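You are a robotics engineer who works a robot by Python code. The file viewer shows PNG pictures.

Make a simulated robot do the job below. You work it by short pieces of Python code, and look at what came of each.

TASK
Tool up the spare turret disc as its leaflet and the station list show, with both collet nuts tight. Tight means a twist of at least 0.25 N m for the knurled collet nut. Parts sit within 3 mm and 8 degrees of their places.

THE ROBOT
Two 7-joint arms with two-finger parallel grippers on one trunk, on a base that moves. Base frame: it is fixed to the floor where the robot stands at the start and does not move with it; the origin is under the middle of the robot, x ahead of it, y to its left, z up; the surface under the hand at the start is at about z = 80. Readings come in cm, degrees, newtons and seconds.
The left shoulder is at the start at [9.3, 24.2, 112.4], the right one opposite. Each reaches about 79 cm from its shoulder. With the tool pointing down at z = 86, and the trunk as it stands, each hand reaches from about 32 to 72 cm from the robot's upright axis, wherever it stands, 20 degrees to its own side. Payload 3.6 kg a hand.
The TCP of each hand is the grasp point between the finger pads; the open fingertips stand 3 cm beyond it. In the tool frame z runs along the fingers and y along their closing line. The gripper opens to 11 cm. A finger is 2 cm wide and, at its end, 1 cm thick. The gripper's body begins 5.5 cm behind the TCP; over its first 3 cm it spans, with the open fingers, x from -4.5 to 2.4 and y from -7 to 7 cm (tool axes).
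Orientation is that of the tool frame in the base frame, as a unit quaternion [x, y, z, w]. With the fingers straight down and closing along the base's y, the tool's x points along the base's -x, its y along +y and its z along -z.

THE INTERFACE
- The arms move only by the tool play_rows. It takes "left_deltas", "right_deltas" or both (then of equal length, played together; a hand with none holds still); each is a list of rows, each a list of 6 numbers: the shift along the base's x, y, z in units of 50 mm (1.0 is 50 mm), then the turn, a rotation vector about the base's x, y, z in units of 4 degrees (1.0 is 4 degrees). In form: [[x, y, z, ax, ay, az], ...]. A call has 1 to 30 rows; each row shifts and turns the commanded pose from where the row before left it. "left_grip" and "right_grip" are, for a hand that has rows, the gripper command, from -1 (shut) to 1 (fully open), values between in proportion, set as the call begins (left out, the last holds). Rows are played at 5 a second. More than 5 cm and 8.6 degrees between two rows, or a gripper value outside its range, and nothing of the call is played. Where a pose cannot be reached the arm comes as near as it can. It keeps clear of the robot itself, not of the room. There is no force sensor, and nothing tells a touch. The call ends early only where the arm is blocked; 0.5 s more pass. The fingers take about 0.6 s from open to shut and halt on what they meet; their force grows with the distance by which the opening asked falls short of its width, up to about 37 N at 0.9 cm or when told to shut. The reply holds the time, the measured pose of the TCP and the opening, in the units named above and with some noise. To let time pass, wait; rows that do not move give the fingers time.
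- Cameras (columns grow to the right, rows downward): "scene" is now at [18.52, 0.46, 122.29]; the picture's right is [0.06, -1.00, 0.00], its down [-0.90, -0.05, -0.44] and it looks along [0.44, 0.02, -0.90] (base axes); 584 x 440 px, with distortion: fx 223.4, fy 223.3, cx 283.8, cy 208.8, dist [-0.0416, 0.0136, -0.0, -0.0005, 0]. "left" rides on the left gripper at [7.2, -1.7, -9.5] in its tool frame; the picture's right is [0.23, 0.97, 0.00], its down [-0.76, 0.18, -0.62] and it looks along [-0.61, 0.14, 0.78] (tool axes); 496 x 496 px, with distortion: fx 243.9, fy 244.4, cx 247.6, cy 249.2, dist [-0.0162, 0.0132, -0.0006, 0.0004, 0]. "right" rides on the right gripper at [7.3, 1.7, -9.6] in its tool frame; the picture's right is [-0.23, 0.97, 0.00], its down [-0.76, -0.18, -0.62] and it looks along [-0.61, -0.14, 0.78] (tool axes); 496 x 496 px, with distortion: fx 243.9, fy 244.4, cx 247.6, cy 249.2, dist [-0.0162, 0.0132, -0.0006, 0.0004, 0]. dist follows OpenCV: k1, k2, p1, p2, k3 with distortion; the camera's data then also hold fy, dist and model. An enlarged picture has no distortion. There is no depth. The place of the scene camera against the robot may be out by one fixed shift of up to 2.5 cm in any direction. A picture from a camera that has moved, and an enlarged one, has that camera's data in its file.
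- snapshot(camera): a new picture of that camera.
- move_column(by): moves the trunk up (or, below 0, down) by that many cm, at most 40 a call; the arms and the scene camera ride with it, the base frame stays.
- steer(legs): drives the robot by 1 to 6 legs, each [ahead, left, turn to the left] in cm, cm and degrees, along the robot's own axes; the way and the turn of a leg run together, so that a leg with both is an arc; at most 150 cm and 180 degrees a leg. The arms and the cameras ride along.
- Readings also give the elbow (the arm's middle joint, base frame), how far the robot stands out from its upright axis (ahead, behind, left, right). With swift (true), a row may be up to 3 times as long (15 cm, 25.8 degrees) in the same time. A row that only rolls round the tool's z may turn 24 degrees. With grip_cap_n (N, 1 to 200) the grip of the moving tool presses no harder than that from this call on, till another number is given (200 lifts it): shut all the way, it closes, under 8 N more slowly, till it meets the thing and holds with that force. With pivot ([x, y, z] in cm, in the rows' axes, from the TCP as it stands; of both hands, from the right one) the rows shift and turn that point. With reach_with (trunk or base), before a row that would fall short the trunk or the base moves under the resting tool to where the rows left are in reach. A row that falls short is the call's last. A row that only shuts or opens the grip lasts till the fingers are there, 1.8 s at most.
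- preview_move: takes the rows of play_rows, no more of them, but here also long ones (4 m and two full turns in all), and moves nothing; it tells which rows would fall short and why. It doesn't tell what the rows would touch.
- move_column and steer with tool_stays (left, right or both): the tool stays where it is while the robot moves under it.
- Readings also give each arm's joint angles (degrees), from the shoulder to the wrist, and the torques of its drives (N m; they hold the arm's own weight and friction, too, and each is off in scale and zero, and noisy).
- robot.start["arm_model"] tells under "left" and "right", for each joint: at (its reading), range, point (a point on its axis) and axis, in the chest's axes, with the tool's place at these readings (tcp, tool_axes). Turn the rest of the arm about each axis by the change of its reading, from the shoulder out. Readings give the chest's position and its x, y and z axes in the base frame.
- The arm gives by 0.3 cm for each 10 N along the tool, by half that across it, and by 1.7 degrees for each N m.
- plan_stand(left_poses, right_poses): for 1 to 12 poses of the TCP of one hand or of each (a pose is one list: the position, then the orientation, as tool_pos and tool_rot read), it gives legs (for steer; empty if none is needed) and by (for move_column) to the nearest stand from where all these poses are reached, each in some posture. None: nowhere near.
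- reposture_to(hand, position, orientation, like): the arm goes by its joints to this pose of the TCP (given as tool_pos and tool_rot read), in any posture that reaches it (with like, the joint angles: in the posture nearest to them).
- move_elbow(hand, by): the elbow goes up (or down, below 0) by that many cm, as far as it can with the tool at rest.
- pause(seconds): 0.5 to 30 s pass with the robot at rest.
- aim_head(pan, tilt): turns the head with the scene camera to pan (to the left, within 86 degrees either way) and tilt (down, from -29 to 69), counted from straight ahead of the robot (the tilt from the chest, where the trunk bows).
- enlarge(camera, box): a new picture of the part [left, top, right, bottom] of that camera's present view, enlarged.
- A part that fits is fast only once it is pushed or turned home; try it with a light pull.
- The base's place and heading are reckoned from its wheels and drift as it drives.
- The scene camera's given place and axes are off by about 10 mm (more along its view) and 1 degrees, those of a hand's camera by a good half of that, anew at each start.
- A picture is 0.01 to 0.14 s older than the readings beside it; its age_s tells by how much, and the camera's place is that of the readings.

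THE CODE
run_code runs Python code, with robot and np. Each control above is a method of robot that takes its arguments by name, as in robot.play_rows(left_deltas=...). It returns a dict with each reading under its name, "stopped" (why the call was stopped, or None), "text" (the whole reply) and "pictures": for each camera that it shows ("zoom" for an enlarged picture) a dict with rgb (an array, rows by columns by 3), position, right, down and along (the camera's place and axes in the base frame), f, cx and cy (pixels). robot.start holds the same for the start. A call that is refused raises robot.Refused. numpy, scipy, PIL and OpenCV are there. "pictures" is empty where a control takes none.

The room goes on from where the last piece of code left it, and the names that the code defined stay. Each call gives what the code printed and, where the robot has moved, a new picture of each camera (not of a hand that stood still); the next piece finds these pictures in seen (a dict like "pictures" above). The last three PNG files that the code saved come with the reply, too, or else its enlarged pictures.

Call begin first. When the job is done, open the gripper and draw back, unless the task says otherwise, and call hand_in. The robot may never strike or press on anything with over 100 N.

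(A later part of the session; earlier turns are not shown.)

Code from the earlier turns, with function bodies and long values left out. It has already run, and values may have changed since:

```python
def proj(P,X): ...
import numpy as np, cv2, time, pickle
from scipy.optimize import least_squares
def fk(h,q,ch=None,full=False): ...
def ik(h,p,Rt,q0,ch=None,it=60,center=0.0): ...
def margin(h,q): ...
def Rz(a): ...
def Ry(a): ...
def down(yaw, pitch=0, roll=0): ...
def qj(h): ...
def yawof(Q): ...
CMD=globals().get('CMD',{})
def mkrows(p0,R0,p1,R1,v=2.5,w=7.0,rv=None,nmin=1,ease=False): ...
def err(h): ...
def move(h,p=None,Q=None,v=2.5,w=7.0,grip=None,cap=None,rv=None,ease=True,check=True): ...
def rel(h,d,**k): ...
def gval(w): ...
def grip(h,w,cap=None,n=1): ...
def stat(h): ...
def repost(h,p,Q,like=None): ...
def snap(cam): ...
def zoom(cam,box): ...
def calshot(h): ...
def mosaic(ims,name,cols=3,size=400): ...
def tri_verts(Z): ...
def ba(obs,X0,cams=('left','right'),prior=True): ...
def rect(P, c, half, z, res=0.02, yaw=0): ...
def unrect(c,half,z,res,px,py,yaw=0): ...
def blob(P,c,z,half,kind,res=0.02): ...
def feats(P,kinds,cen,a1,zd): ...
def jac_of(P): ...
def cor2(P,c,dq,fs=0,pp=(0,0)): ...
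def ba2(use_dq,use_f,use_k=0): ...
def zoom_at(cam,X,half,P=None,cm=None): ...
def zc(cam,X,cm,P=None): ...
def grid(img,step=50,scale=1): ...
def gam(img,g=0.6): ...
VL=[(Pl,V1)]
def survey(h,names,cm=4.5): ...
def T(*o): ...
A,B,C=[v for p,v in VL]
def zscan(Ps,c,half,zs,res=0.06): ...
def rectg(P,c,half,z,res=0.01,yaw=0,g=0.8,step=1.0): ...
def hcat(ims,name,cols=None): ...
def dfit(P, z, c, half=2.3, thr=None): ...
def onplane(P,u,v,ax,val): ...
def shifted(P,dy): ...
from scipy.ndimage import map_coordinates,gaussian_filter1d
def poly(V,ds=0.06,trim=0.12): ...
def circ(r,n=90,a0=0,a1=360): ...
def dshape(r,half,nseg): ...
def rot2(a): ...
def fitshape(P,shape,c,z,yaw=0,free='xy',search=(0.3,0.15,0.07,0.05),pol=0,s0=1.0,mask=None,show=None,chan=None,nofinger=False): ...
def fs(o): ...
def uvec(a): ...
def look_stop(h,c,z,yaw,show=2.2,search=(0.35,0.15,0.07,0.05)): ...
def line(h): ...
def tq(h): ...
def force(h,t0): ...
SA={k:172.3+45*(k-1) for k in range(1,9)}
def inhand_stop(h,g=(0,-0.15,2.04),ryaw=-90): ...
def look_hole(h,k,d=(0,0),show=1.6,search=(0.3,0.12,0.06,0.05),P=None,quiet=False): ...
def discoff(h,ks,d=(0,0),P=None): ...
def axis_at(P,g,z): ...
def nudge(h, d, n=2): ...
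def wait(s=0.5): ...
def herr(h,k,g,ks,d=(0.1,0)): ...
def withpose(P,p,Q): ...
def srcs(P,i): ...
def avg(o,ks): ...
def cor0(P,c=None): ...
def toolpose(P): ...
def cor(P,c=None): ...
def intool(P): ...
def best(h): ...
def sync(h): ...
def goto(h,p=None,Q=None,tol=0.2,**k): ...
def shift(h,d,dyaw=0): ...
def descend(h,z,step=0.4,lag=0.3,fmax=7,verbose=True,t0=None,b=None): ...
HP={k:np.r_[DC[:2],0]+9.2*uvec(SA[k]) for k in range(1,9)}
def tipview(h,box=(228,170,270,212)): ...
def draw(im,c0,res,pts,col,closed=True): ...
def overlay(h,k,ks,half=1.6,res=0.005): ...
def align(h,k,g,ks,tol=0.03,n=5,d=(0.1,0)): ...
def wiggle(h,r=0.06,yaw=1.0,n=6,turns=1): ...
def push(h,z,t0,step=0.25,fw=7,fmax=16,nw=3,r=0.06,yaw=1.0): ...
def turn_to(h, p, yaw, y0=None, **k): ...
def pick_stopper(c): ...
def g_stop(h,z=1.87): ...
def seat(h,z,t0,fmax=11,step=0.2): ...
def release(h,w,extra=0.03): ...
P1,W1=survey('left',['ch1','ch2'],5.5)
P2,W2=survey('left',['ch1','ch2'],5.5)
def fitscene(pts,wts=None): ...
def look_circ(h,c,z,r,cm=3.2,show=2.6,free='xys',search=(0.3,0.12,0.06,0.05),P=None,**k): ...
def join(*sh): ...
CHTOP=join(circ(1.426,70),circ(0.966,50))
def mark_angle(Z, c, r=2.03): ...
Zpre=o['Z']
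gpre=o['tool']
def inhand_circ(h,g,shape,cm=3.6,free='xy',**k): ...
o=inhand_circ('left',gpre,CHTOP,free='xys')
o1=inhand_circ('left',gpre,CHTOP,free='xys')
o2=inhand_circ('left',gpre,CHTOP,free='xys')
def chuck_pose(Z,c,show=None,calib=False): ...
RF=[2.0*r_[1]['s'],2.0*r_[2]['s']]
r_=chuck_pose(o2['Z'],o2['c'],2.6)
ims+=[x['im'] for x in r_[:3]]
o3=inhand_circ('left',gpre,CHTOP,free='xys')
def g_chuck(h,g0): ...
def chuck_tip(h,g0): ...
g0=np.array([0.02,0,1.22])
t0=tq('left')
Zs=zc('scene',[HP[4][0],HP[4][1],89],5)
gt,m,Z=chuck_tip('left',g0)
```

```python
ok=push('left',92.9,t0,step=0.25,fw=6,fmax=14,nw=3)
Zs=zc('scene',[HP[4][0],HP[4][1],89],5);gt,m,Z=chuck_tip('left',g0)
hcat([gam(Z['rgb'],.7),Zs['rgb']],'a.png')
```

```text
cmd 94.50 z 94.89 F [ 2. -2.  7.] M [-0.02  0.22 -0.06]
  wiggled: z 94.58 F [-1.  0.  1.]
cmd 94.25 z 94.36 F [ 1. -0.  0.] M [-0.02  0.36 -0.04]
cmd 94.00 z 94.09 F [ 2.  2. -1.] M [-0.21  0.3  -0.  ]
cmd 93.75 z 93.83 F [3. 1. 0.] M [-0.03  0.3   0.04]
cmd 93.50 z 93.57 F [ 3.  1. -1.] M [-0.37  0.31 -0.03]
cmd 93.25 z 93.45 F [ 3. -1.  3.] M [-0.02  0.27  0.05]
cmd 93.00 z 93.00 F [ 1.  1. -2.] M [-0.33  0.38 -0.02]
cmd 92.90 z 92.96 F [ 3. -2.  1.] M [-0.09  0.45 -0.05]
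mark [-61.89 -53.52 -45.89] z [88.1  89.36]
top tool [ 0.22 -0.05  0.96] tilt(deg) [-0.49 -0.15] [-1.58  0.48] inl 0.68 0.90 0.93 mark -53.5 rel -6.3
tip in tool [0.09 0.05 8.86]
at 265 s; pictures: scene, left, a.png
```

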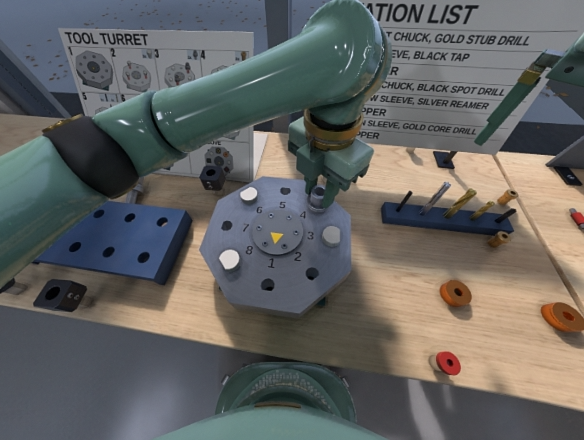

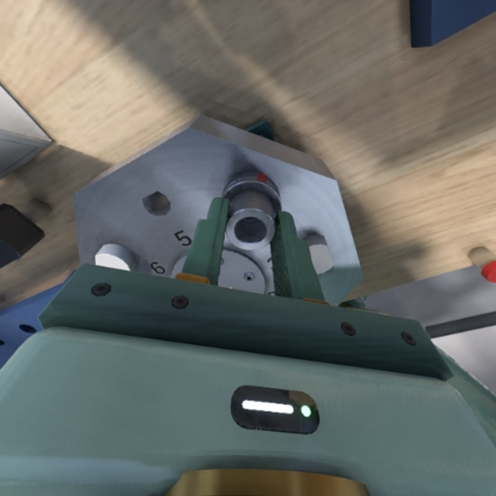

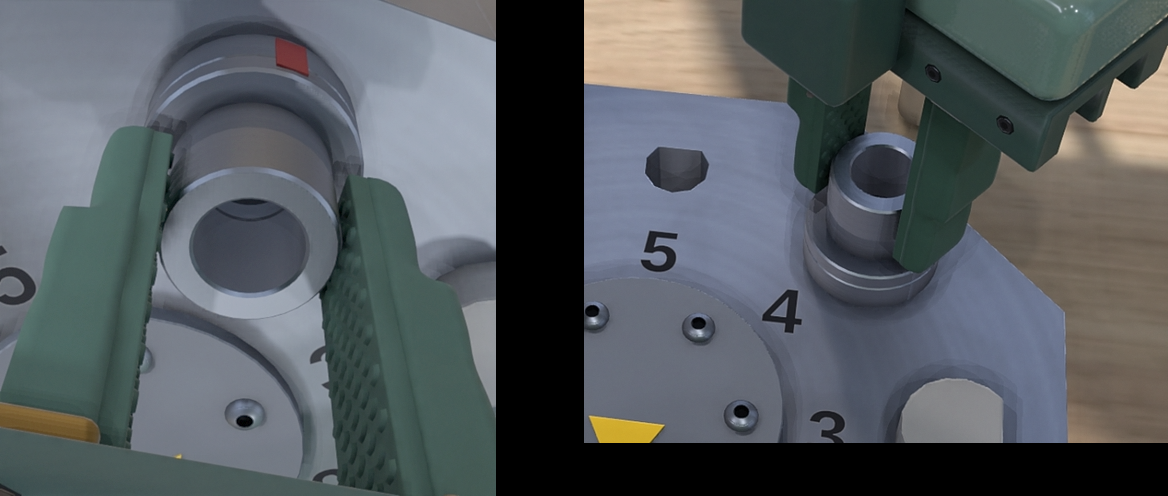

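```python
push('left',91.8,t0,step=0.2,fw=9,fmax=14,nw=1)
release('left',5.5);rel('left',[0,0,4],v=1.5)
o=look_circ('left',HP[4],91.6,CHTOP,cm=4);print(o['c3']-HP[4]);d,os_,P=discoff('left',[5,7,1,2])
Zs=zc('scene',[HP[4][0],HP[4][1],89],5)
hcat([gam(o['Z']['rgb'],.7),Zs['rgb']],'a.png')
```

```text
cmd 92.90 z 92.96 F [ 3. -2.  1.] M [-0.09  0.45 -0.05]
cmd 92.70 z 92.79 F [1. 0. 0.] M [-0.4   0.39  0.01]
cmd 92.50 z 92.78 F [-0.  1.  8.] M [-0.33  0.39  0.1 ]
cmd 92.30 z 92.79 F [ 0. -0. 12.] M [-0.12  0.41  0.1 ]
  wiggled: z 92.78 F [ 3. -1.  9.]
cmd 92.15 z 92.76 F [ 2.  0. 14.] M [-0.12  0.3   0.02]
c [45.04 -6.68 91.6 ] yaw 0.0 s 1.003 inl 0.94 c3 [45.06 -6.69 91.65] tool [0.05 0.08 5.35] tool3 [0.07 0.07 5.3 ]
[ 0.01  0.14 91.65]
 hole 5 d [-0.03  0.2 ] inl 0.96
 hole 7 d [ 0.03 -0.06] inl 0.21
at 271 s; pictures: scene, left, a.png
```

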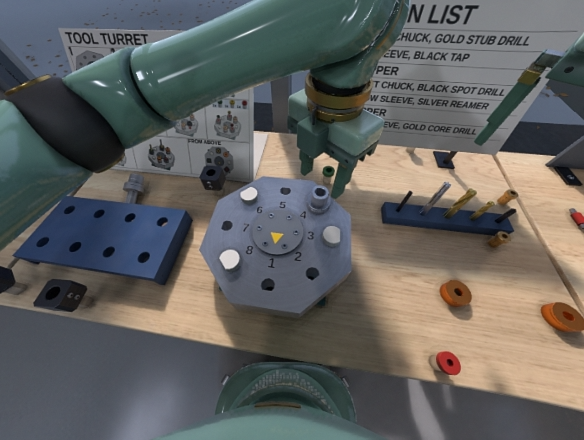

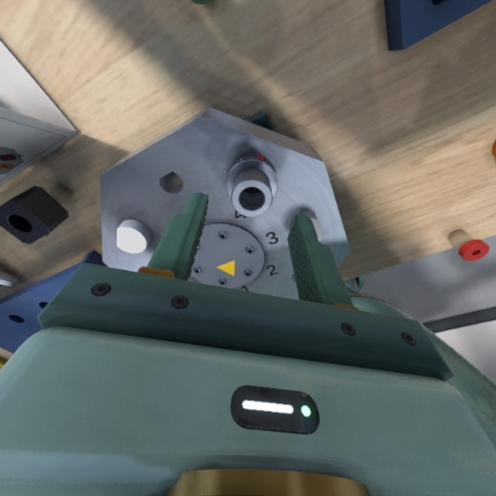

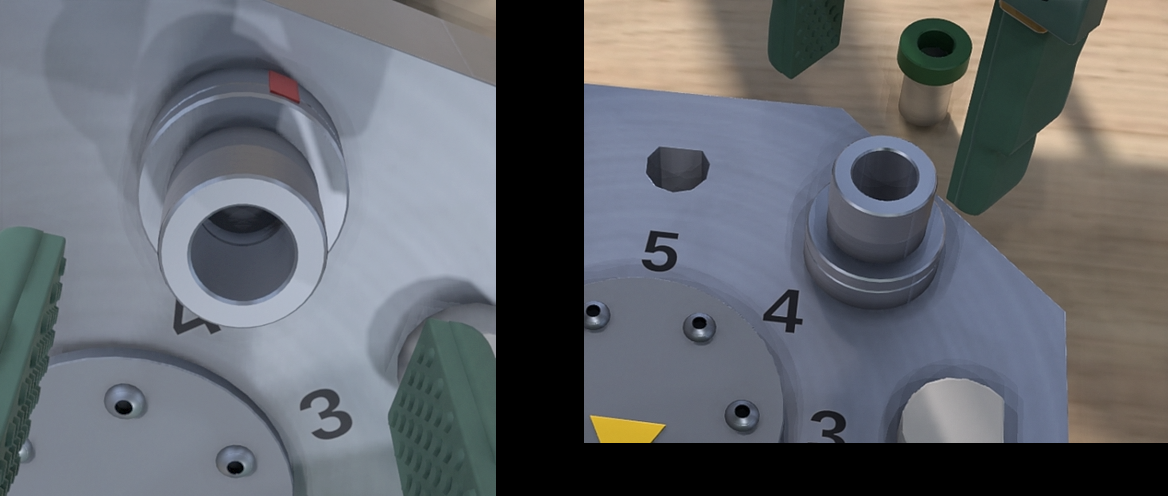

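```python
lib=r'''
def axmodel(segs,o,p0,a,circles=True,ds=0.08):
    # segs: (r,s0,s1) along axis a from p0. returns visible edge points, with a tangent each
    a=a/np.linalg.norm(a);w=(o-p0)-((o-p0)@a)*a;D=np.linalg.norm(w);e1=w/D;e2=np.cross(a,e1);L=[]
    for r,s0,s1 in segs:
        th=np.arccos(min(1,r/D))
        for sg in(1,-1):
            for s in np.arange(s0+.1,s1-.1,ds):L.append((s,r,sg*th,0))
        if circles:
            for s in(s0,s1):
                for t in np.linspace(-np.pi,np.pi,max(12,int(2*np.pi*r/ds/1.5)),endpoint=False):L.append((s,r,t,1))
    return np.array(L)
def axpts(L,o,p0,a):
    a=a/np.linalg.norm(a);w=(o-p0)-((o-p0)@a)*a;e1=w/np.linalg.norm(w);e2=np.cross(a,e1)
    rad=np.cos(L[:,2:3])*e1+np.sin(L[:,2:3])*e2
    Xs=p0+L[:,:1]*a+L[:,1:2]*rad;Tn=np.where(L[:,3:4]>0,np.cross(a,rad),a)
    return Xs,Tn
def hidden(Xs,segs,o,p0,a):
    d=o-Xs;d/=np.linalg.norm(d,axis=1)[:,None];ts=np.arange(0.1,10,0.08);G=Xs[:,None]+ts[None,:,None]*d[:,None]-p0
    s=G@a;rr=np.linalg.norm(G-s[...,None]*a,axis=2);h=np.zeros(len(Xs),bool)
    for r,s0,s1 in segs:h|=((s>s0+.01)&(s<s1-.01)&(rr<r-.03)).any(1)
    return h
def fitaxis(Ps,segs,p0,a,search=(0.4,0.2,0.1,0.06,0.05),circles=True,wpos=(0.02,0.02,0.02),wdir=0.02,nofinger=True,show=True,sel=None,smooth=1.2):
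    p0=np.array(p0,float);a=np.array(a,float);a/=np.linalg.norm(a);pi_,ai_=p0.copy(),a.copy()
    Qs=[cor(P) for P in Ps];imgs=[cv2.GaussianBlur(np.sqrt(np.asarray(P['rgb']).astype(np.float32))*16,(0,0),smooth) for P in Ps]
    for sr in search:
        data=[]
        for P,Q,img in zip(Ps,Qs,imgs):
            o=Q['position'];L=axmodel(segs,o,p0,a,circles);Xs,Tn=axpts(L,o,p0,a);k=~hidden(Xs,segs,o,p0,a)
            if sel is not None:k&=sel(L,Xs,P)
            L=L[k];Xs=Xs[k];Tn=Tn[k];uv=proj(Q,Xs);t=proj(Q,Xs+0.01*Tn)-uv;t/=np.linalg.norm(t,axis=1)[:,None];n=np.stack([t[:,1],-t[:,0]],1)
            sc=Q['f']/((p0-o)@Q['along']);m=max(2.,sr*sc);ts=np.arange(-m-2,m+2.01,0.25);G=uv[:,None]+ts[None,:,None]*n[:,None];H,W=img.shape[:2]
            ok=((G[...,0]>1)&(G[...,0]<W-2)&(G[...,1]>1)&(G[...,1]<H-2)).all(1)
            pr=np.stack([map_coordinates(img[...,c],[G[...,1],G[...,0]],order=1) for c in range(3)],-1)
            if nofinger:
                rgb=pr**2;ok&=(((rgb[...,1]>1.15*rgb[...,0])&(rgb[...,1]>1.02*rgb[...,2])).mean(1)<0.15)
            g=np.linalg.norm(gaussian_filter1d(pr,2,axis=1,order=1),axis=2)[:,8:-8];tt=ts[8:-8];j=(g*(1-.3*(tt/m)**2)).argmax(1);gm=g[np.arange(len(j)),j]
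            ok&=(j>0)&(j<len(tt)-1)&(gm>0.25)
            if ok.sum()==0:data.append(None);continue
            data.append((L[ok],(uv+tt[j][:,None]*n)[ok],n[ok],np.sqrt(np.clip(gm[ok]/np.median(gm[ok]),0,1)),sc))
        b1=np.cross(a,[0.3,0.9,0.2]);b1/=np.linalg.norm(b1);b2=np.cross(a,b1)
        def un(x):aa=a+x[3]*b1+x[4]*b2;return p0+x[:3],aa/np.linalg.norm(aa)
        def res(x):
            p,aa=un(x);out=[]
            for Q,d in zip(Qs,data):
                if d is None:continue
                Xs,_=axpts(d[0],Q['position'],p,aa);out.append(d[3]*((np.atleast_2d(proj(Q,Xs))-d[1])*d[2]).sum(1)/d[4])
            return np.r_[np.concatenate(out),(p-pi_)*wpos,(aa-ai_)*wdir]
        def loss(z):
            rho=np.array([np.log1p(z),1/(1+z),-1/(1+z)**2]);rho[:,-6:]=np.array([z[-6:],np.ones(6),np.zeros(6)]);return rho
        s=least_squares(res,np.zeros(5),loss=loss,f_scale=max(0.02,sr/5));p0,a=un(s.x)
    ims=[];inl=[]
    for P,Q,d in zip(Ps,Qs,data):
        im=gam(P['rgb'],.7).copy()
        if d is not None:
            Xs,_=axpts(d[0],Q['position'],p0,a);uv=np.atleast_2d(proj(Q,Xs));good=np.abs(((uv-d[1])*d[2]).sum(1)/d[4])<0.035;inl.append((int(good.sum()),len(good)))
            for q,gd in zip(uv,good):im[int(round(np.clip(q[1],0,im.shape[0]-2))),int(round(np.clip(q[0],0,im.shape[1]-2)))]=(0,255,0) if gd else (255,0,255)
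        ims.append(im)
    return dict(p=p0,a=a,ims=ims,inl=inl)
'''
open('lib8.py','w').write(lib);exec(lib)
CHUCK=[(0.99,0.25,3.7),(2.0,3.7,5.42),(1.49,5.42,7.86)]
a0=Rz(-7.5)@Ry(-18)@np.array([1.,0,0])
f=fitaxis([W1['ch2'],W2['ch2'],C['ch2'],A['ch2']],CHUCK,[49.3,35.9,80.8],a0,search=(0.4,0.3,0.2,0.1,0.08,0.08))
print(f['p'],f['a'],np.degrees(np.arcsin(f['a'][2])),np.degrees(np.arctan2(f['a'][1],f['a'][0])),f['inl']);hcat(f['ims'],'a.png',2)
```

```text
[49.3  35.43 80.79] [ 0.96 -0.06  0.27] 15.634521032991486 -3.5892650231550363 [(199, 354), (146, 242), (212, 339), (231, 314)]
at 271 s; pictures: a.png
```

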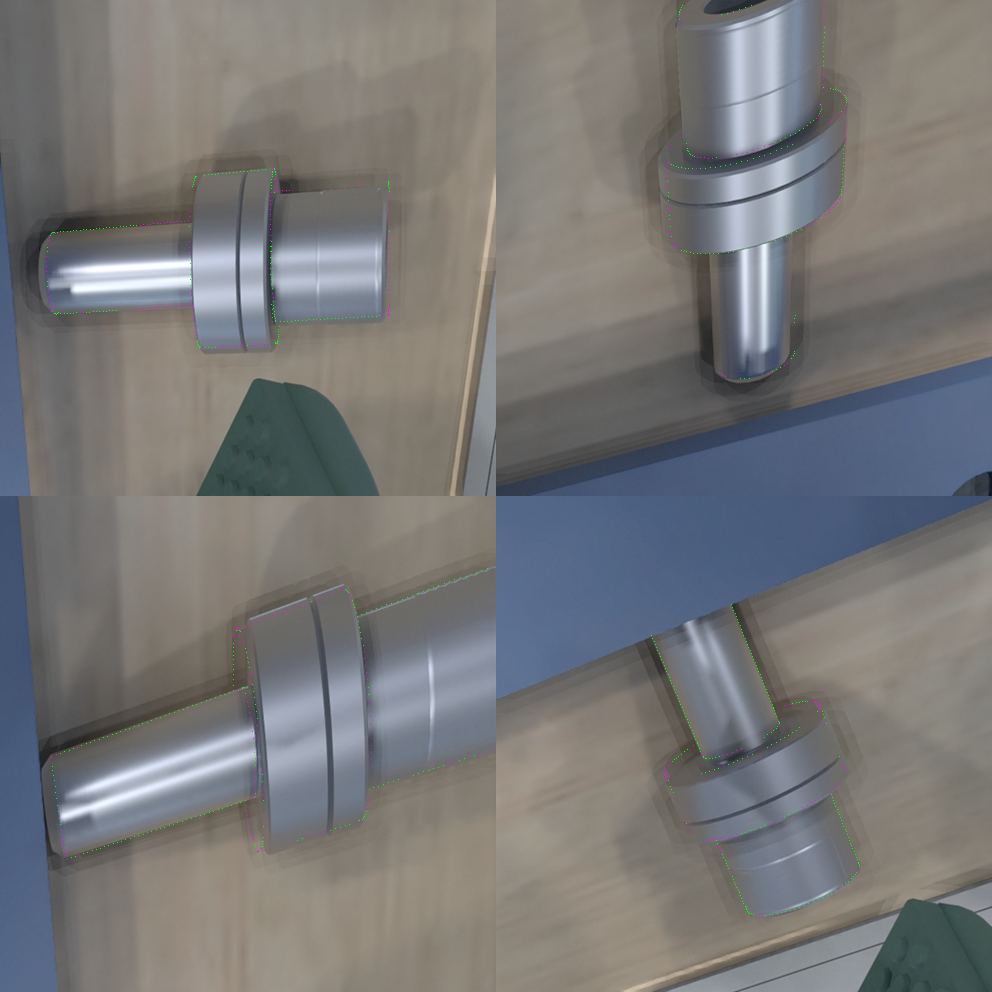

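```python
rel('left',[0,0,6])
tipL,aL=f['p'],f['a'];G=tipL+5.2*aL;azL=-3.6
Qp=down(azL,-20);pp=G-2.0*Qp[:,2];print(G,pp)
q0=np.array([100,50,-85,90,130,-110,80.])
q,e=ik('left',pp,Qp,q0,center=1);print('pick',q.round(),e,margin('left',q).min())
for name,hp in dict(n1=(35.9,24.75),f1=(43.4,23.85),n2=(36.87,31.9),f4=(46.2,45.2),n4=(38.75,46.15)).items():
    for yaw in(20,0,-20,-60,-90):
        Qf=down(yaw,54.4);pf=np.r_[hp,85.8]-2*Qf[:,2];q2,e=ik('left',pf,Qf,q,center=1,it=90);print(name,yaw,q2.round(),'%.2f'%e,margin('left',q2).min().round(),fk('left',q2,full=True)[2][3])
hcat([rectg(P2,(45,52),18,80.5,0.05,step=5),rectg(VL[1][0],(38,42),22,80.5,0.06,step=5)],'a.png')
```

```text
[54.3  35.12 82.19] [54.98 35.08 84.07]
pick [  89.   41.  -87.   63.  134. -124.   62.] 1.63219823189754e-14 30.377548681367415
n1 20 [ -18.   17.  -24.  144.   -6. -100.   71.] 9.25 0.0 [-3.2  32.08 84.68]
n1 0 [ -2.  71. -40. 144.   8. -94. 107.] 12.67 0.0 [  8.63  53.17 100.23]
n1 -20 [ 26.  93. -68. 144.  -7. -57. 105.] 10.35 0.0 [ 10.66  55.56 111.62]
n1 -60 [ 62.  97. -88. 137. 123. -15. -60.] 0.00 7.0 [  8.55  55.57 113.1 ]
n1 -90 [  7.  82. -19. 121. 144. -62. -66.] 0.00 20.0 [ 11.68  55.02 106.81]
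f1 20 [   1.   11.  -22.  144.    4. -107.   69.] 0.59 0.0 [ 6.29 29.01 81.47]
f1 0 [ 16.  57. -40. 144.  24. -95.  94.] 3.32 0.0 [13.04 49.35 93.89]
f1 -20 [ 32.  79. -56. 144.  18. -57.  85.] 1.07 0.0 [ 13.78  54.37 104.81]
f1 -60 [ 32.  84. -47. 126. 113. -27. -38.] 0.00 18.0 [ 13.1   55.04 107.8 ]
f1 -90 [ 24.  55. -14. 107. 135. -94. -41.] 0.00 29.0 [15.92 49.41 94.8 ]
n2 20 [ -19.   51.  -12.  144.   14. -102.  100.] 9.83 0.0 [ 1.36 48.14 93.66]
n2 0 [ 33.  96. -75. 144.  -1. -73. 122.] 9.06 0.0 [  9.93  55.58 112.91]
n2 -20 [ 46. 104. -86. 144. -21. -35. 110.] 2.73 0.0 [  6.76  55.21 116.45]
n2 -60 [  93.  104. -114.  126.  146.  -35.  -74.] 0.00 18.0 [  4.39  55.2  111.91]
n2 -90 [ 45.  90. -60. 109. 162. -69. -82.] 0.00 2.0 [ 11.86  55.47 111.08]
f4 20 [ 46.  93. -69. 133.  21. -66. 119.] 0.00 11.0 [ 10.74  55.56 112.13]
f4 0 [ 54. 100. -79. 127.   4. -31. 104.] 0.00 17.0 [  7.84  55.46 114.77]
f4 -20 [ 37. 103. -65. 116.  68.   5.  12.] 0.00 28.0 [  8.58  55.25 116.88]
f4 -60 [ 33.  89. -47.  86. 164. -64. -82.] 3.64 0.0 [ 12.08  55.44 110.74]
f4 -90 [  41.   61.  -19.   60.  162. -130.  -54.] 0.00 2.0 [19.55 51.15 99.84]
n4 20 [ 58. 105. -92. 142.   6. -62. 128.] 0.00 2.0 [  5.47  55.13 115.96]
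n4 0 [  70.  113. -103.  134.  -14.  -26.  111.] 0.00 10.0 [  1.04  54.15 116.7 ]
n4 -20 [ 32. 114. -75. 123.  69.  23.  -1.] 0.00 21.0 [  6.58  53.92 121.99]
n4 -60 [ 118.  105. -127.   96.  163.  -69.  -77.] 0.00 1.0 [  4.1   54.97 109.  ]
n4 -90 [   9.   68.    5.   76.  164. -124.  -58.] 0.38 0.0 [ 11.7   53.34 100.86]
at 273 s; pictures: scene, left, a.png
```

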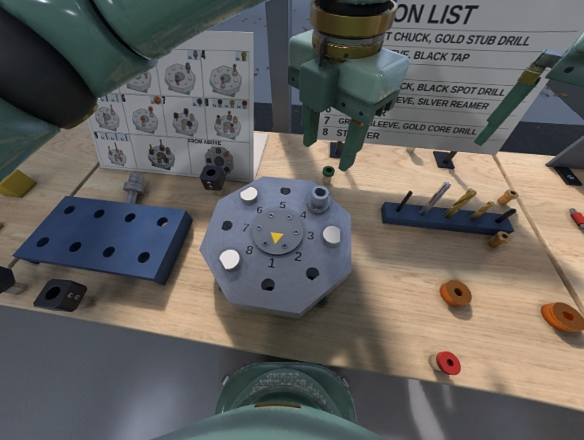

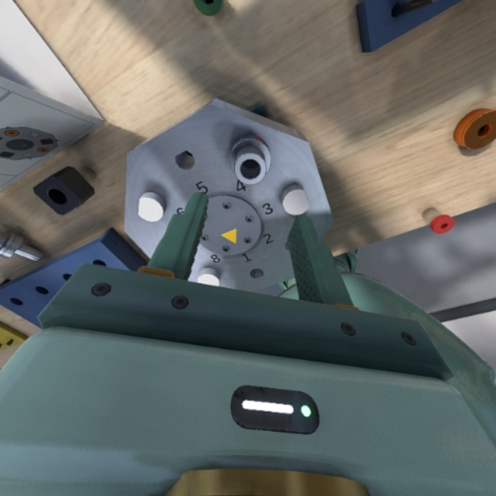

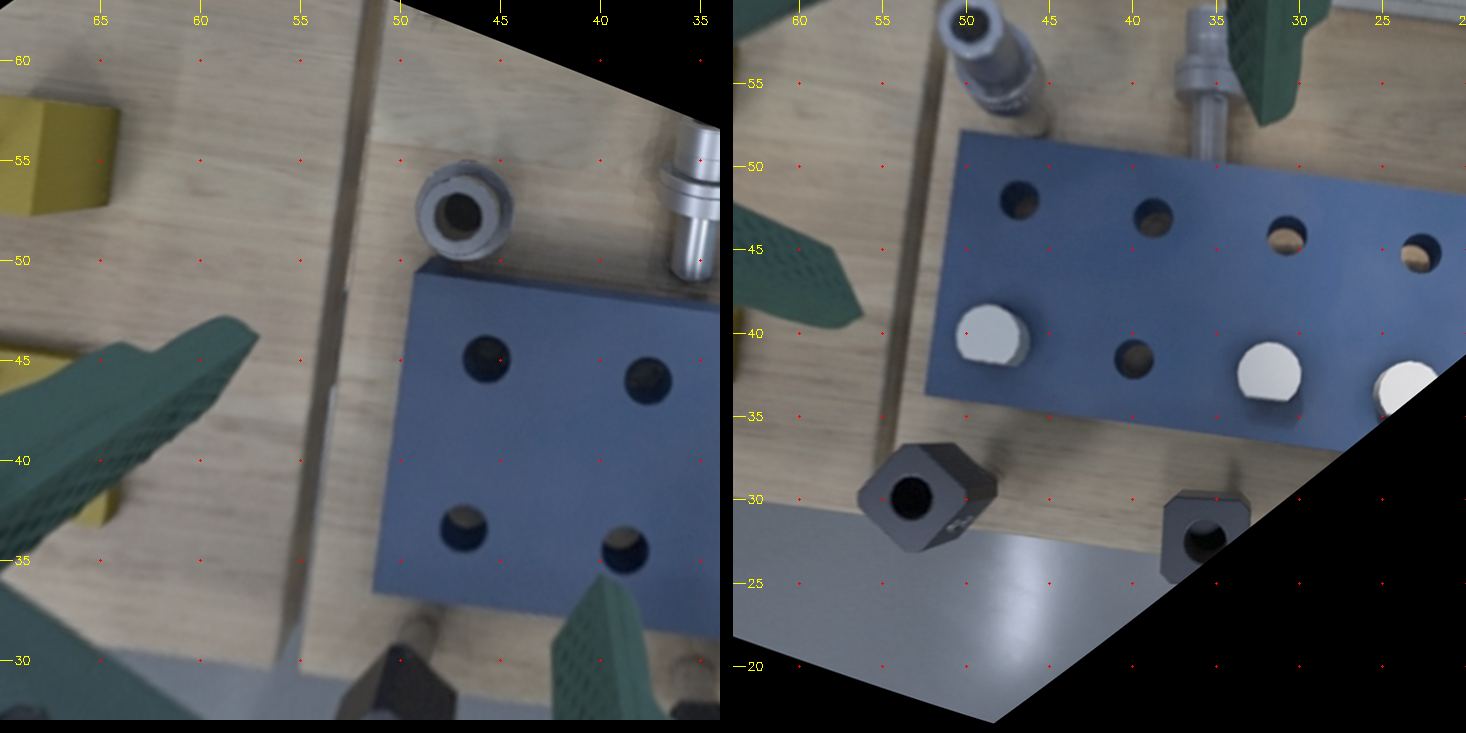

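```python
turn_to('left',[50,33,101],-3.6,grip=gval(6.5));stat('left')
goto('left',pp-7*Qp[:,2],Qp,v=1.5,w=4);stat('left')
Pq=snap('left');Zq=zc('left',G-1.2*aL,5.5,Pq)
f2=fitaxis([Zq],CHUCK,tipL,aL,search=(0.3,0.2,0.1,0.08,0.08),wpos=(.05,.05,.5),wdir=0.2)
print(f2['p'],f2['a'],np.degrees(np.arcsin(f2['a'][2])),np.degrees(np.arctan2(f2['a'][1],f2['a'][0])),f2['inl'])
Zs=zc('scene',[56,35,86],12);hcat(f2['ims']+[Zs['rgb']],'a.png')
```

```text
left p [ 50.14  32.85 100.9 ] yaw -3.7 z [ 0.01 -0.   -1.  ] w 6.53 err [ 0.14 -0.15 -0.1 ] [-0.13 -0.34 -0.07] q [ 133.   58. -117.  102.  138. -105.   69.]
left p [57.39 34.95 90.75] yaw -3.6 z [-0.34  0.02 -0.94] w 6.53 err [0.02 0.03 0.1 ] [-0.05 -0.06  0.  ] q [ 110.   36. -116.   58.  152. -117.   53.]
[49.54 35.38 80.75] [ 0.95 -0.06  0.32] 18.382006620549404 -3.4527089299345044 [(262, 384)]
at 283 s; pictures: scene, left, a.png
```

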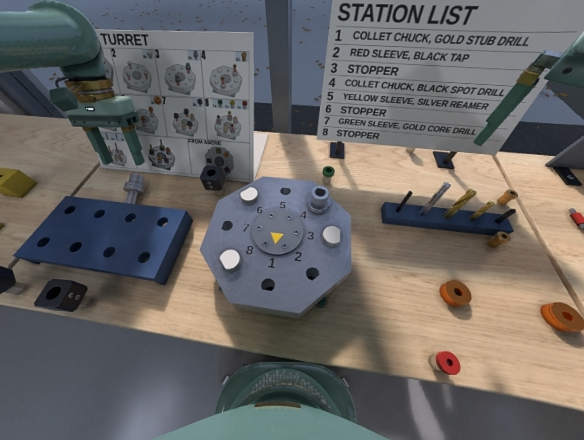

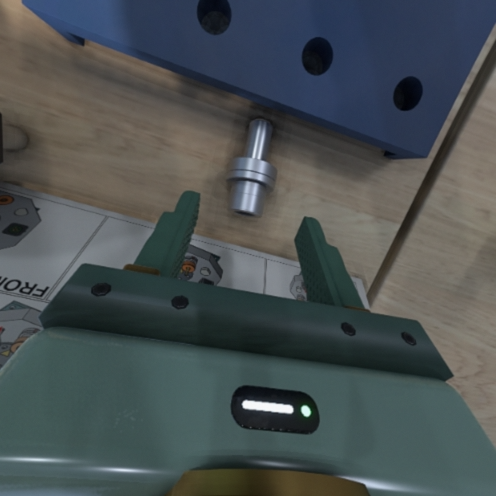

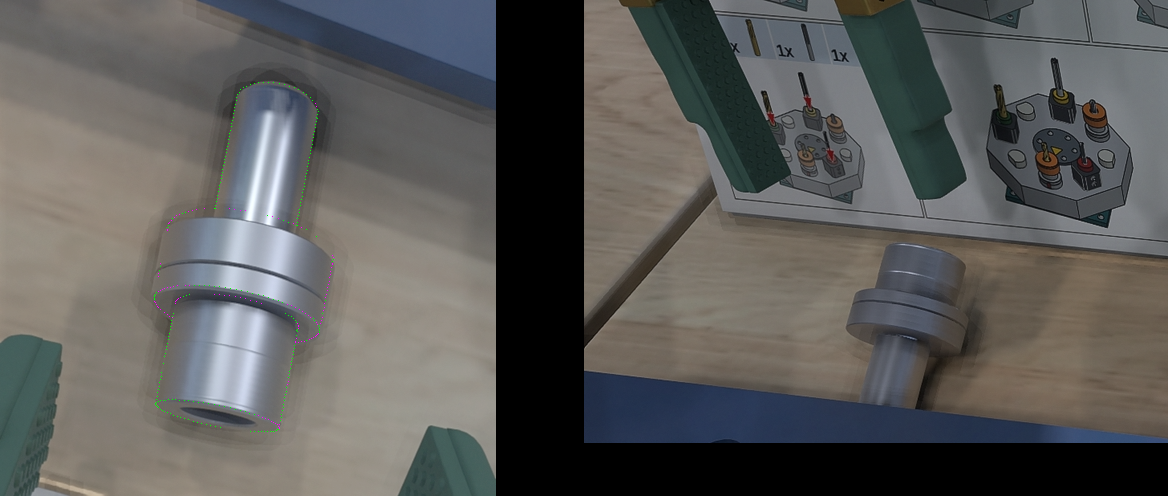

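```python
G=np.array([54.4,35.1,82.25]);pp=G-2.0*Qp[:,2]
move('left',pp-1.5*Qp[:,2],Qp,v=1.0);t0=tq('left')
for k in (0.7,0):
    move('left',pp-k*Qp[:,2],Qp,v=1.0,ease=False);print(best('left')[0],force('left',t0)[:3])
Pq=snap('left');Zq=zc('left',G-1.0*aL,5.0,Pq)
f3=fitaxis([Zq],CHUCK,[49.4,35.4,80.75],Rz(-3.5)@Ry(-17.5)@[1,0,0],search=(0.2,0.12,0.08,0.08),wpos=(.05,.05,.3),wdir=0.1)
tp,tR=toolpose(Zq);print(f3['p'],np.degrees(np.arcsin(f3['a'][2])),np.degrees(np.arctan2(f3['a'][1],f3['a'][0])),f3['inl'],'G in tool',tR.T@(f3['p']+5.2*f3['a']-tp))
Zs=zc('scene',[54,35,83],7);hcat(f3['ims']+[Zs['rgb']],'a.png')
```

```text
[55.25 34.87 84.78] [ 0.94 -0.31 -0.13]
[55.04 35.06 84.29] [ 1.13 -0.23 -0.69]
[49.53 35.39 80.8 ] 18.53089574344685 -3.4115490974826645 [(249, 366)] G in tool [-0.04 -0.01  1.91]
at 286 s; pictures: scene, left, a.png
```

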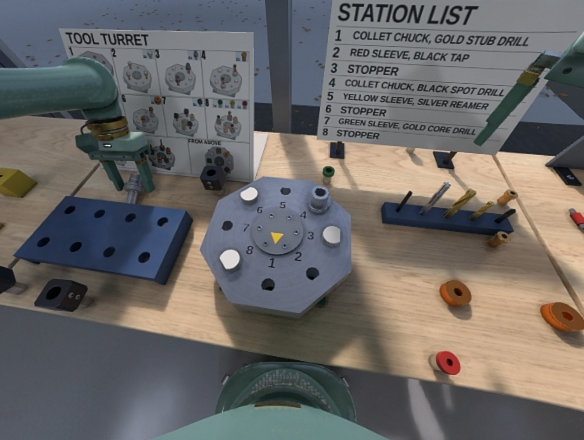

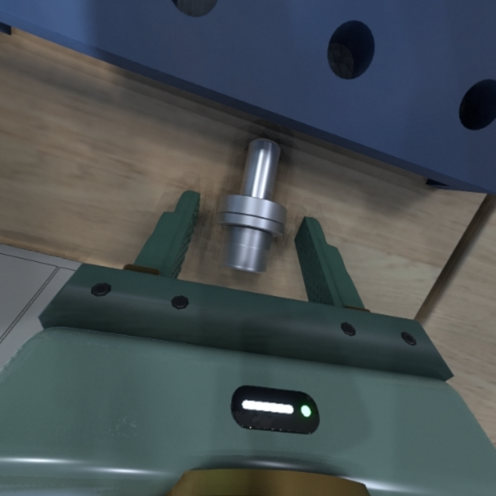

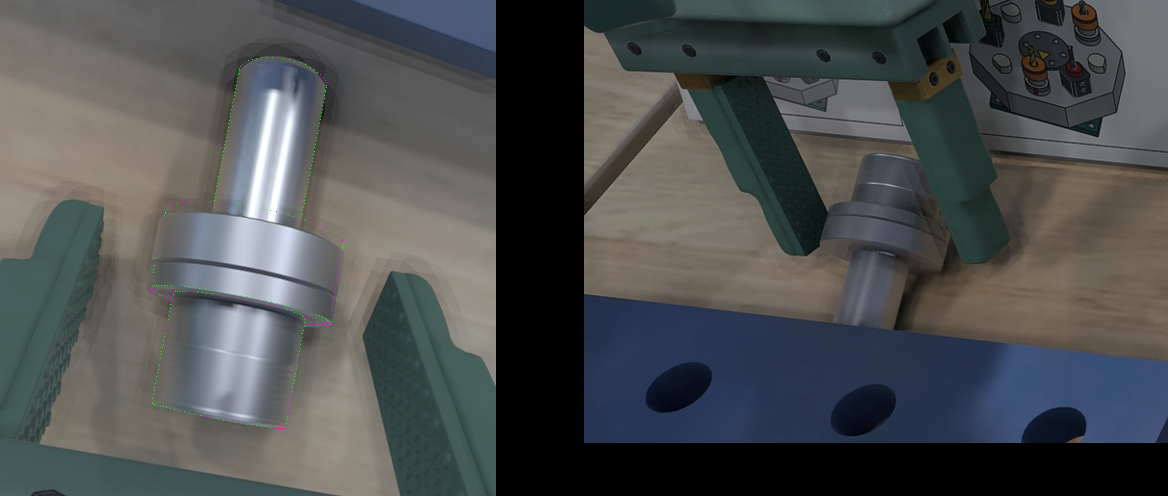

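```python
print(grip('left',0,cap=36))
def chuck_inhand(Ps,tipT,aT,**k):
    tp,tR=toolpose(Ps[0]);f=fitaxis(Ps,CHUCK,tp+tR@tipT,tR@aT,**k);f['tipT']=tR.T@(f['p']-tp);f['aT']=tR.T@f['a']
    print('tip',f['p'],'a',f['a'],'tool',f['tipT'],f['aT'],'angle to tool %.1f'%np.degrees(np.arccos(-f['aT'][2])),f['inl']);return f
tipT=tR.T@(f3['p']-tp);aT=tR.T@f3['a']
def shot(h,g,cm):
    P=snap(h);tp,tR=toolpose(P);return zc(h,tp+tR@np.array(g),cm,P)
Z1=shot('left',[0.8,0,2.5],5);fa=chuck_inhand([Z1],tipT,aT,search=(0.15,0.1,0.06),wpos=(.05,.05,.1),wdir=0.1)
rel('left',[0.3,0,1.5],v=0.5);rel('left',[0,0,6],v=1.2);rel('left',[-4,0,8],v=1.5)
Z2=shot('left',[0.8,0,2.5],5);fb=chuck_inhand([Z2],tipT,aT,search=(0.15,0.1,0.06),wpos=(.05,.05,.1),wdir=0.1)
stat('left');hcat(fa['ims']+fb['ims'],'a.png')
Qf=down(-80,52);pf=np.array([46.2,45.2,97])-2*Qf[:,2]
for yaw in(-50,-65,-80,-90):
    Qf=down(yaw,52);pf=np.array([46.2,45.2,95])-2*Qf[:,2];rows=mkrows(*CMD['left'],pf,Qf,2,6)+mkrows(pf,Qf,pf-[0,0,9.5],Qf,2,6)
    print(yaw,len(rows),robot.preview_move(left_deltas=rows)['text'])
```

```text
4.07
tip [49.55 35.45 80.7 ] a [ 0.95 -0.06  0.32] tool [4.   0.   5.27] [-0.78  0.   -0.62] angle to tool 51.5 [(267, 340)]
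tip [45.99 35.27 95.99] a [ 0.95 -0.06  0.31] tool [3.93 0.02 5.29] [-0.79  0.   -0.61] angle to tool 52.2 [(263, 333)]
left p [51.47 35.02 99.59] yaw -3.6 z [-0.34  0.02 -0.94] w 4.08 err [ 0.09 -0.04 -0.04] [-0.06 -0.3   0.  ] q [ 126.   47. -119.   80.  160. -125.   68.]
-50 19 every row is in reach
-65 21 left hand would fall short: row 19, 20, 21 (row 19: joint 3, 5 at its end (1 is at the shoulder); short by 1.1 cm and 0.0 degrees; another posture of the arm reaches the last pose; with reach_with the robot looks for a place from which the rows are in reach)
-80 22 every row is in reach
-90 23 left hand would fall short: row 18 (row 18: joint 5 at its end (1 is at the shoulder); short by 0.6 cm and 6.0 degrees; another posture of the arm reaches the last pose; with reach_with the robot looks for a place from which the rows are in reach)
at 292 s; pictures: scene, left, a.png
```

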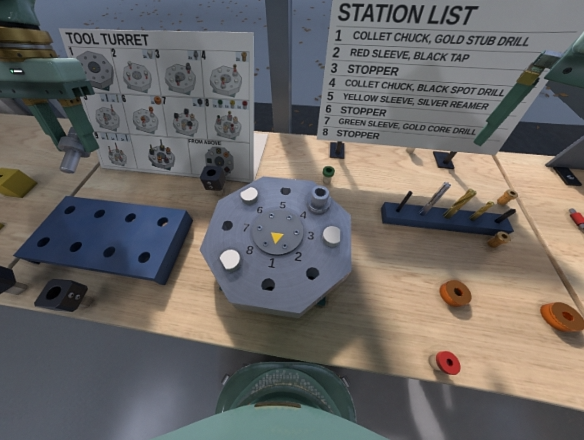

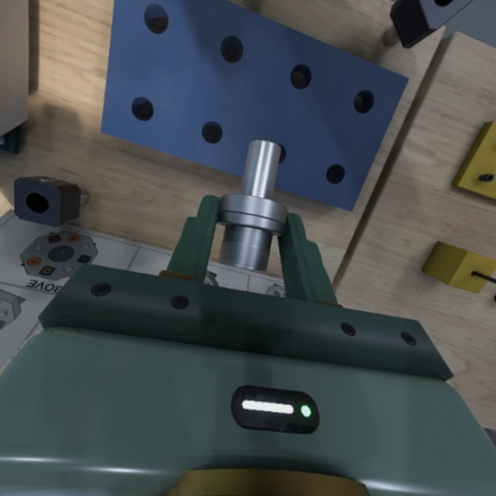

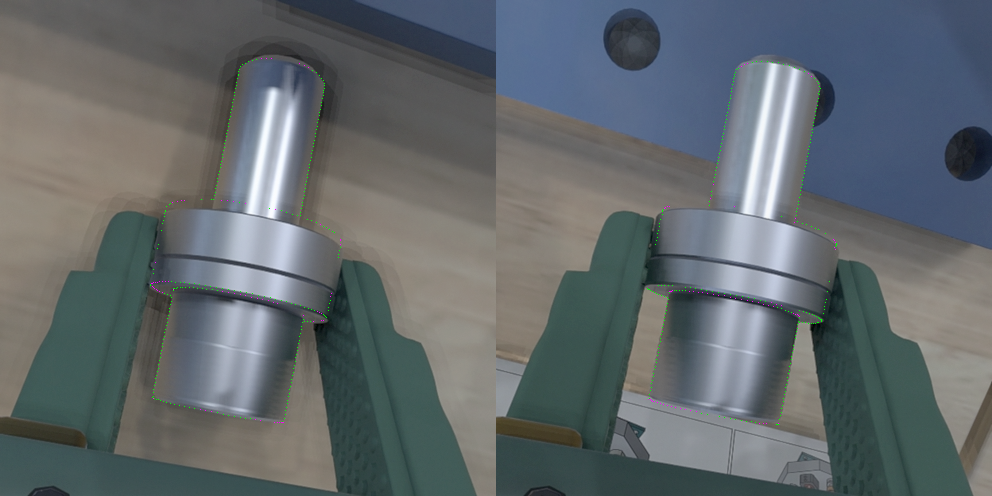

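```python
CHUCK=[(0.99,0.25,3.85),(2.08,3.87,5.38),(1.49,5.42,7.86)]
tipT,aT=fb['tipT'],fb['aT']
Qf=down(-80,52);HR=np.array([46.25,45.2,84.14]);pf=HR+[0,0,5]-Qf@tipT;print(pf)
goto('left',pf,Qf,v=1.5,w=5);stat('left')
Z2=shot('left',[0.8,0,2.5],5);Zs=zc('scene',HR+[0,0,6.5],8)
fb=chuck_inhand([Z2],tipT,aT,search=(0.15,0.1,0.06),wpos=(.05,.05,.05),wdir=0.05)
fc=fitaxis([Zs],CHUCK,fb['p'],fb['a'],search=(0.5,0.3,0.15,0.1,0.1),wpos=(.1,.1,.1),wdir=0.05);print(fc['p'],fc['a'],fc['inl'])
hcat(fb['ims']+fc['ims'],'a.png')
```

```text
[45.93 46.91 95.49]
left p [45.95 46.87 95.57] yaw -80.0 z [ 0.14 -0.77 -0.62] w 4.08 err [ 0.02 -0.04  0.08] [0.24 0.14 0.05] q [  34.   74.  -13.   77.  163. -115.  -46.]
tip [46.23 45.18 89.21] a [ 0.01 -0.02  1.  ] tool [ 4.01 -0.    5.31] [-0.8   0.01 -0.6 ] angle to tool 52.9 [(298, 333)]
[46.08 45.19 89.2 ] [-0.   -0.01  1.  ] [(213, 291)]
at 299 s; pictures: scene, left, a.png
```

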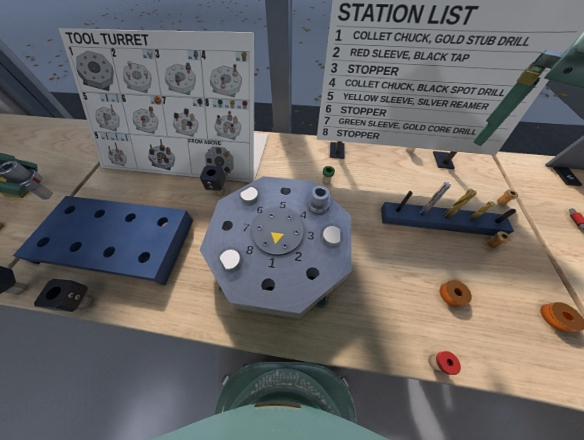

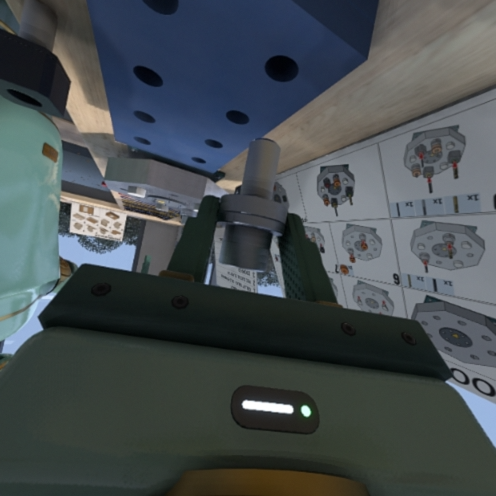

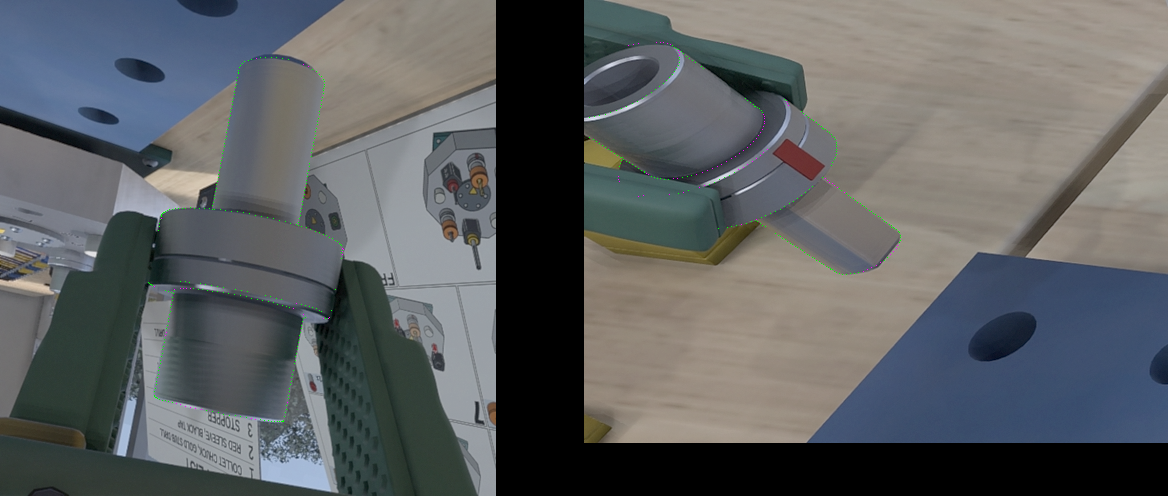

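```python
Zh_=zc('left',HR,3);oh=fitshape(Zh_,circ(1.1),HR,84.14,0,'xys',search=(0.6,0.3,0.1,0.06),show=2);print(fs(oh))
os_=fitshape(Zs,circ(1.1),HR,84.14,0,'xy',search=(0.6,0.3,0.1,0.06),show=2);print(fs(os_))
ow=fitshape(P2,circ(1.1),HR,84.14,0,'xys',search=(0.6,0.3,0.2),show=2);print(fs(ow))
hcat([oh['im'],os_['im'],ow['im']],'a.png')
print(robot.preview_move(left_deltas=mkrows(*CMD['left'],CMD['left'][0]-[0,0,8.6],CMD['left'][1],1))['text'])
```

```text
c [46.4  44.87 84.14] yaw 0.0 s 0.997 inl 1.00 c3 [46.41 44.83 84.1 ]
c [46.32 45.27 84.14] yaw 0.0 s 1.000 inl 0.83 c3 [46.32 45.27 84.14]
c [46.23 45.38 84.14] yaw 0.0 s 0.943 inl 0.91 c3 [45.69 45.51 82.48]
every row is in reach
at 299 s; pictures: scene, a.png
```

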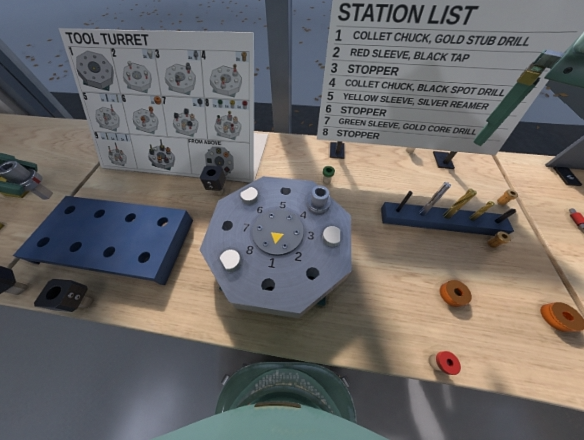

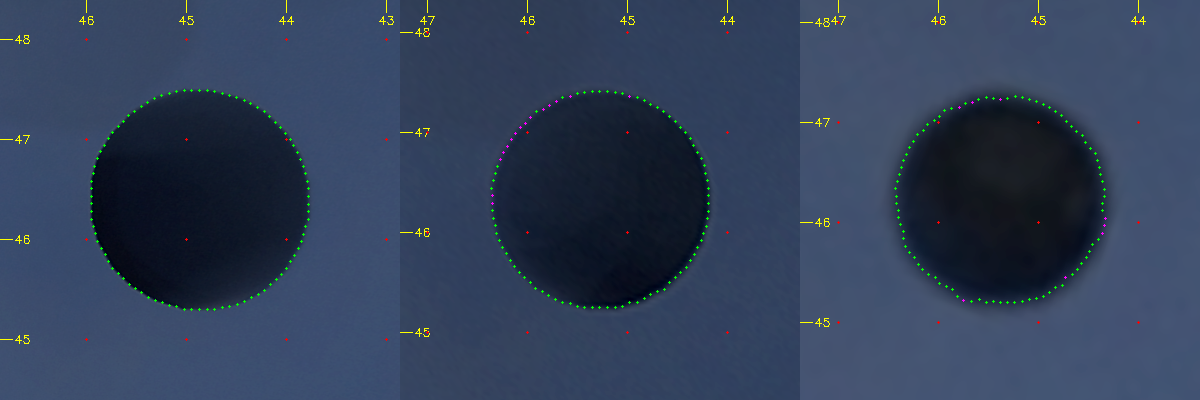

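```python
tipT,aT=fb['tipT'],fb['aT']
goto('left',CMD['left'][0]+[0.2,-0.1,-4.3],down(-80,52.6),v=1.0)
def rackcheck():
    Z2=shot('left',[1.8,0,3.5],5.5);Zs=zc('scene',HR+[0,0,3],7)
    fb=chuck_inhand([Z2],tipT,aT,search=(0.15,0.1,0.06),wpos=(.05,.05,.05),wdir=0.05)
    fc=fitaxis([Zs],CHUCK,fb['p'],fb['a'],search=(0.4,0.3,0.15,0.1,0.1),wpos=(.1,.1,.1),wdir=0.05);print(fc['p'],fc['a'],fc['inl'])
    oh=fitshape(Z2,circ(1.1),HR,84.14,0,'xys',search=(0.6,0.3,0.1,0.06),show=2);print(fs(oh))
    os_=fitshape(Zs,circ(1.1),HR,84.14,0,'xy',search=(0.4,0.2,0.1,0.06),show=2);print(fs(os_))
    hcat(fb['ims']+fc['ims'],'a.png')
rackcheck()
```

```text
tip [46.52 45.24 84.75] a [ 0.02 -0.04  1.  ] tool [ 4.13 -0.02  5.25] [-0.82  0.01 -0.57] angle to tool 54.9 [(296, 328)]
[46.71 45.56 84.6 ] [-0.02 -0.01  1.  ] [(250, 343)]
c [46.39 44.77 84.14] yaw 0.0 s 0.999 inl 0.86 c3 [46.4  44.76 84.13]
c [46.33 45.29 84.14] yaw 0.0 s 1.000 inl 0.76 c3 [46.33 45.29 84.14]
at 301 s; pictures: scene, left, a.png
```

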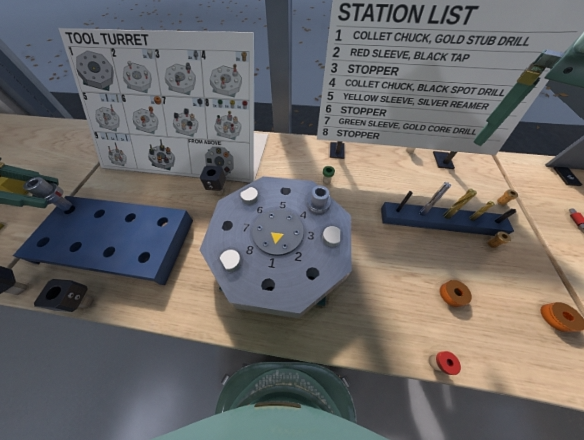

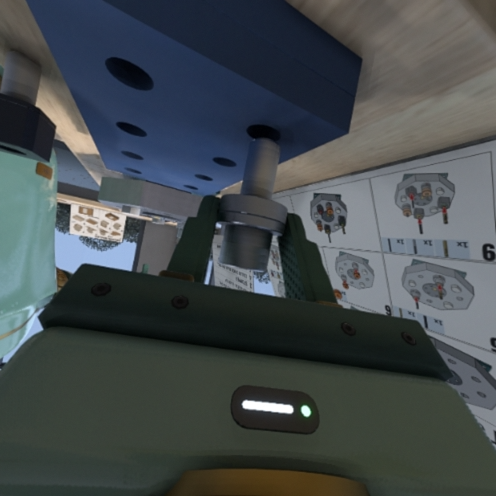

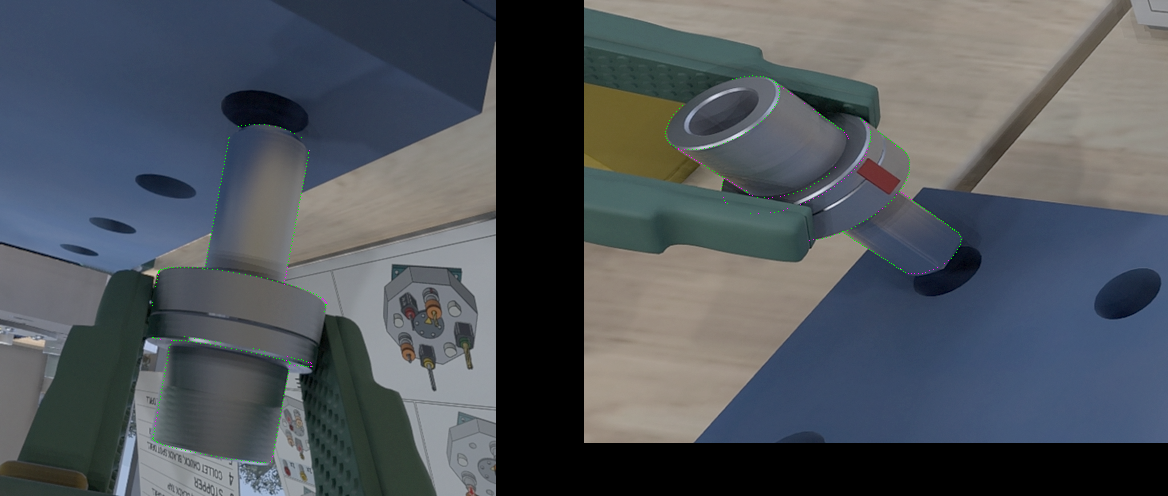

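```python
shift('left',[-0.24,-0.17,0]);t0=tq('left');z0=CMD['left'][0][2];print(z0)
ok=push('left',z0-0.6-3.4,t0,step=0.35,fw=6,fmax=9,nw=1,r=0.1)
Z2=shot('left',[1.8,0,3.5],5.5);Zs=zc('scene',HR+[0,0,3],9);hcat([gam(Z2['rgb'],.7),Zs['rgb']],'a.png')
```

```text
91.19303580698872
cmd 91.19 z 91.19 F [0. 0. 0.] M [0. 0. 0.]
cmd 90.84 z 90.76 F [-1. -1. -0.] M [ 0.01 -0.25  0.27]
cmd 90.49 z 90.45 F [0. 1. 2.] M [-0.14  0.02 -0.02]
cmd 90.14 z 90.08 F [-1.  0.  0.] M [ 0.21 -0.46  0.49]
cmd 89.79 z 89.74 F [0. 3. 1.] M [-0.03 -0.    0.01]
cmd 89.44 z 89.41 F [1. 1. 1.] M [ 0.13 -0.14  0.15]
cmd 89.09 z 89.06 F [ 1.  2. -1.] M [ 0.01 -0.04  0.02]
cmd 88.74 z 88.66 F [-1.  2. -0.] M [-0.16 -0.27  0.21]
cmd 88.39 z 88.31 F [-4.  0.  0.] M [-0.02 -0.42  0.5 ]
cmd 88.04 z 88.01 F [-2.  0.  1.] M [-0.04 -0.16  0.17]
cmd 87.69 z 87.68 F [-2.  0.  1.] M [ 0.06 -0.27  0.35]
cmd 87.34 z 87.31 F [-1.  2.  1.] M [-0.07 -0.12  0.17]
cmd 87.19 z 87.29 F [0. 3. 1.] M [ 0.17 -0.52  0.53]
at 308 s; pictures: scene, left, a.png
```

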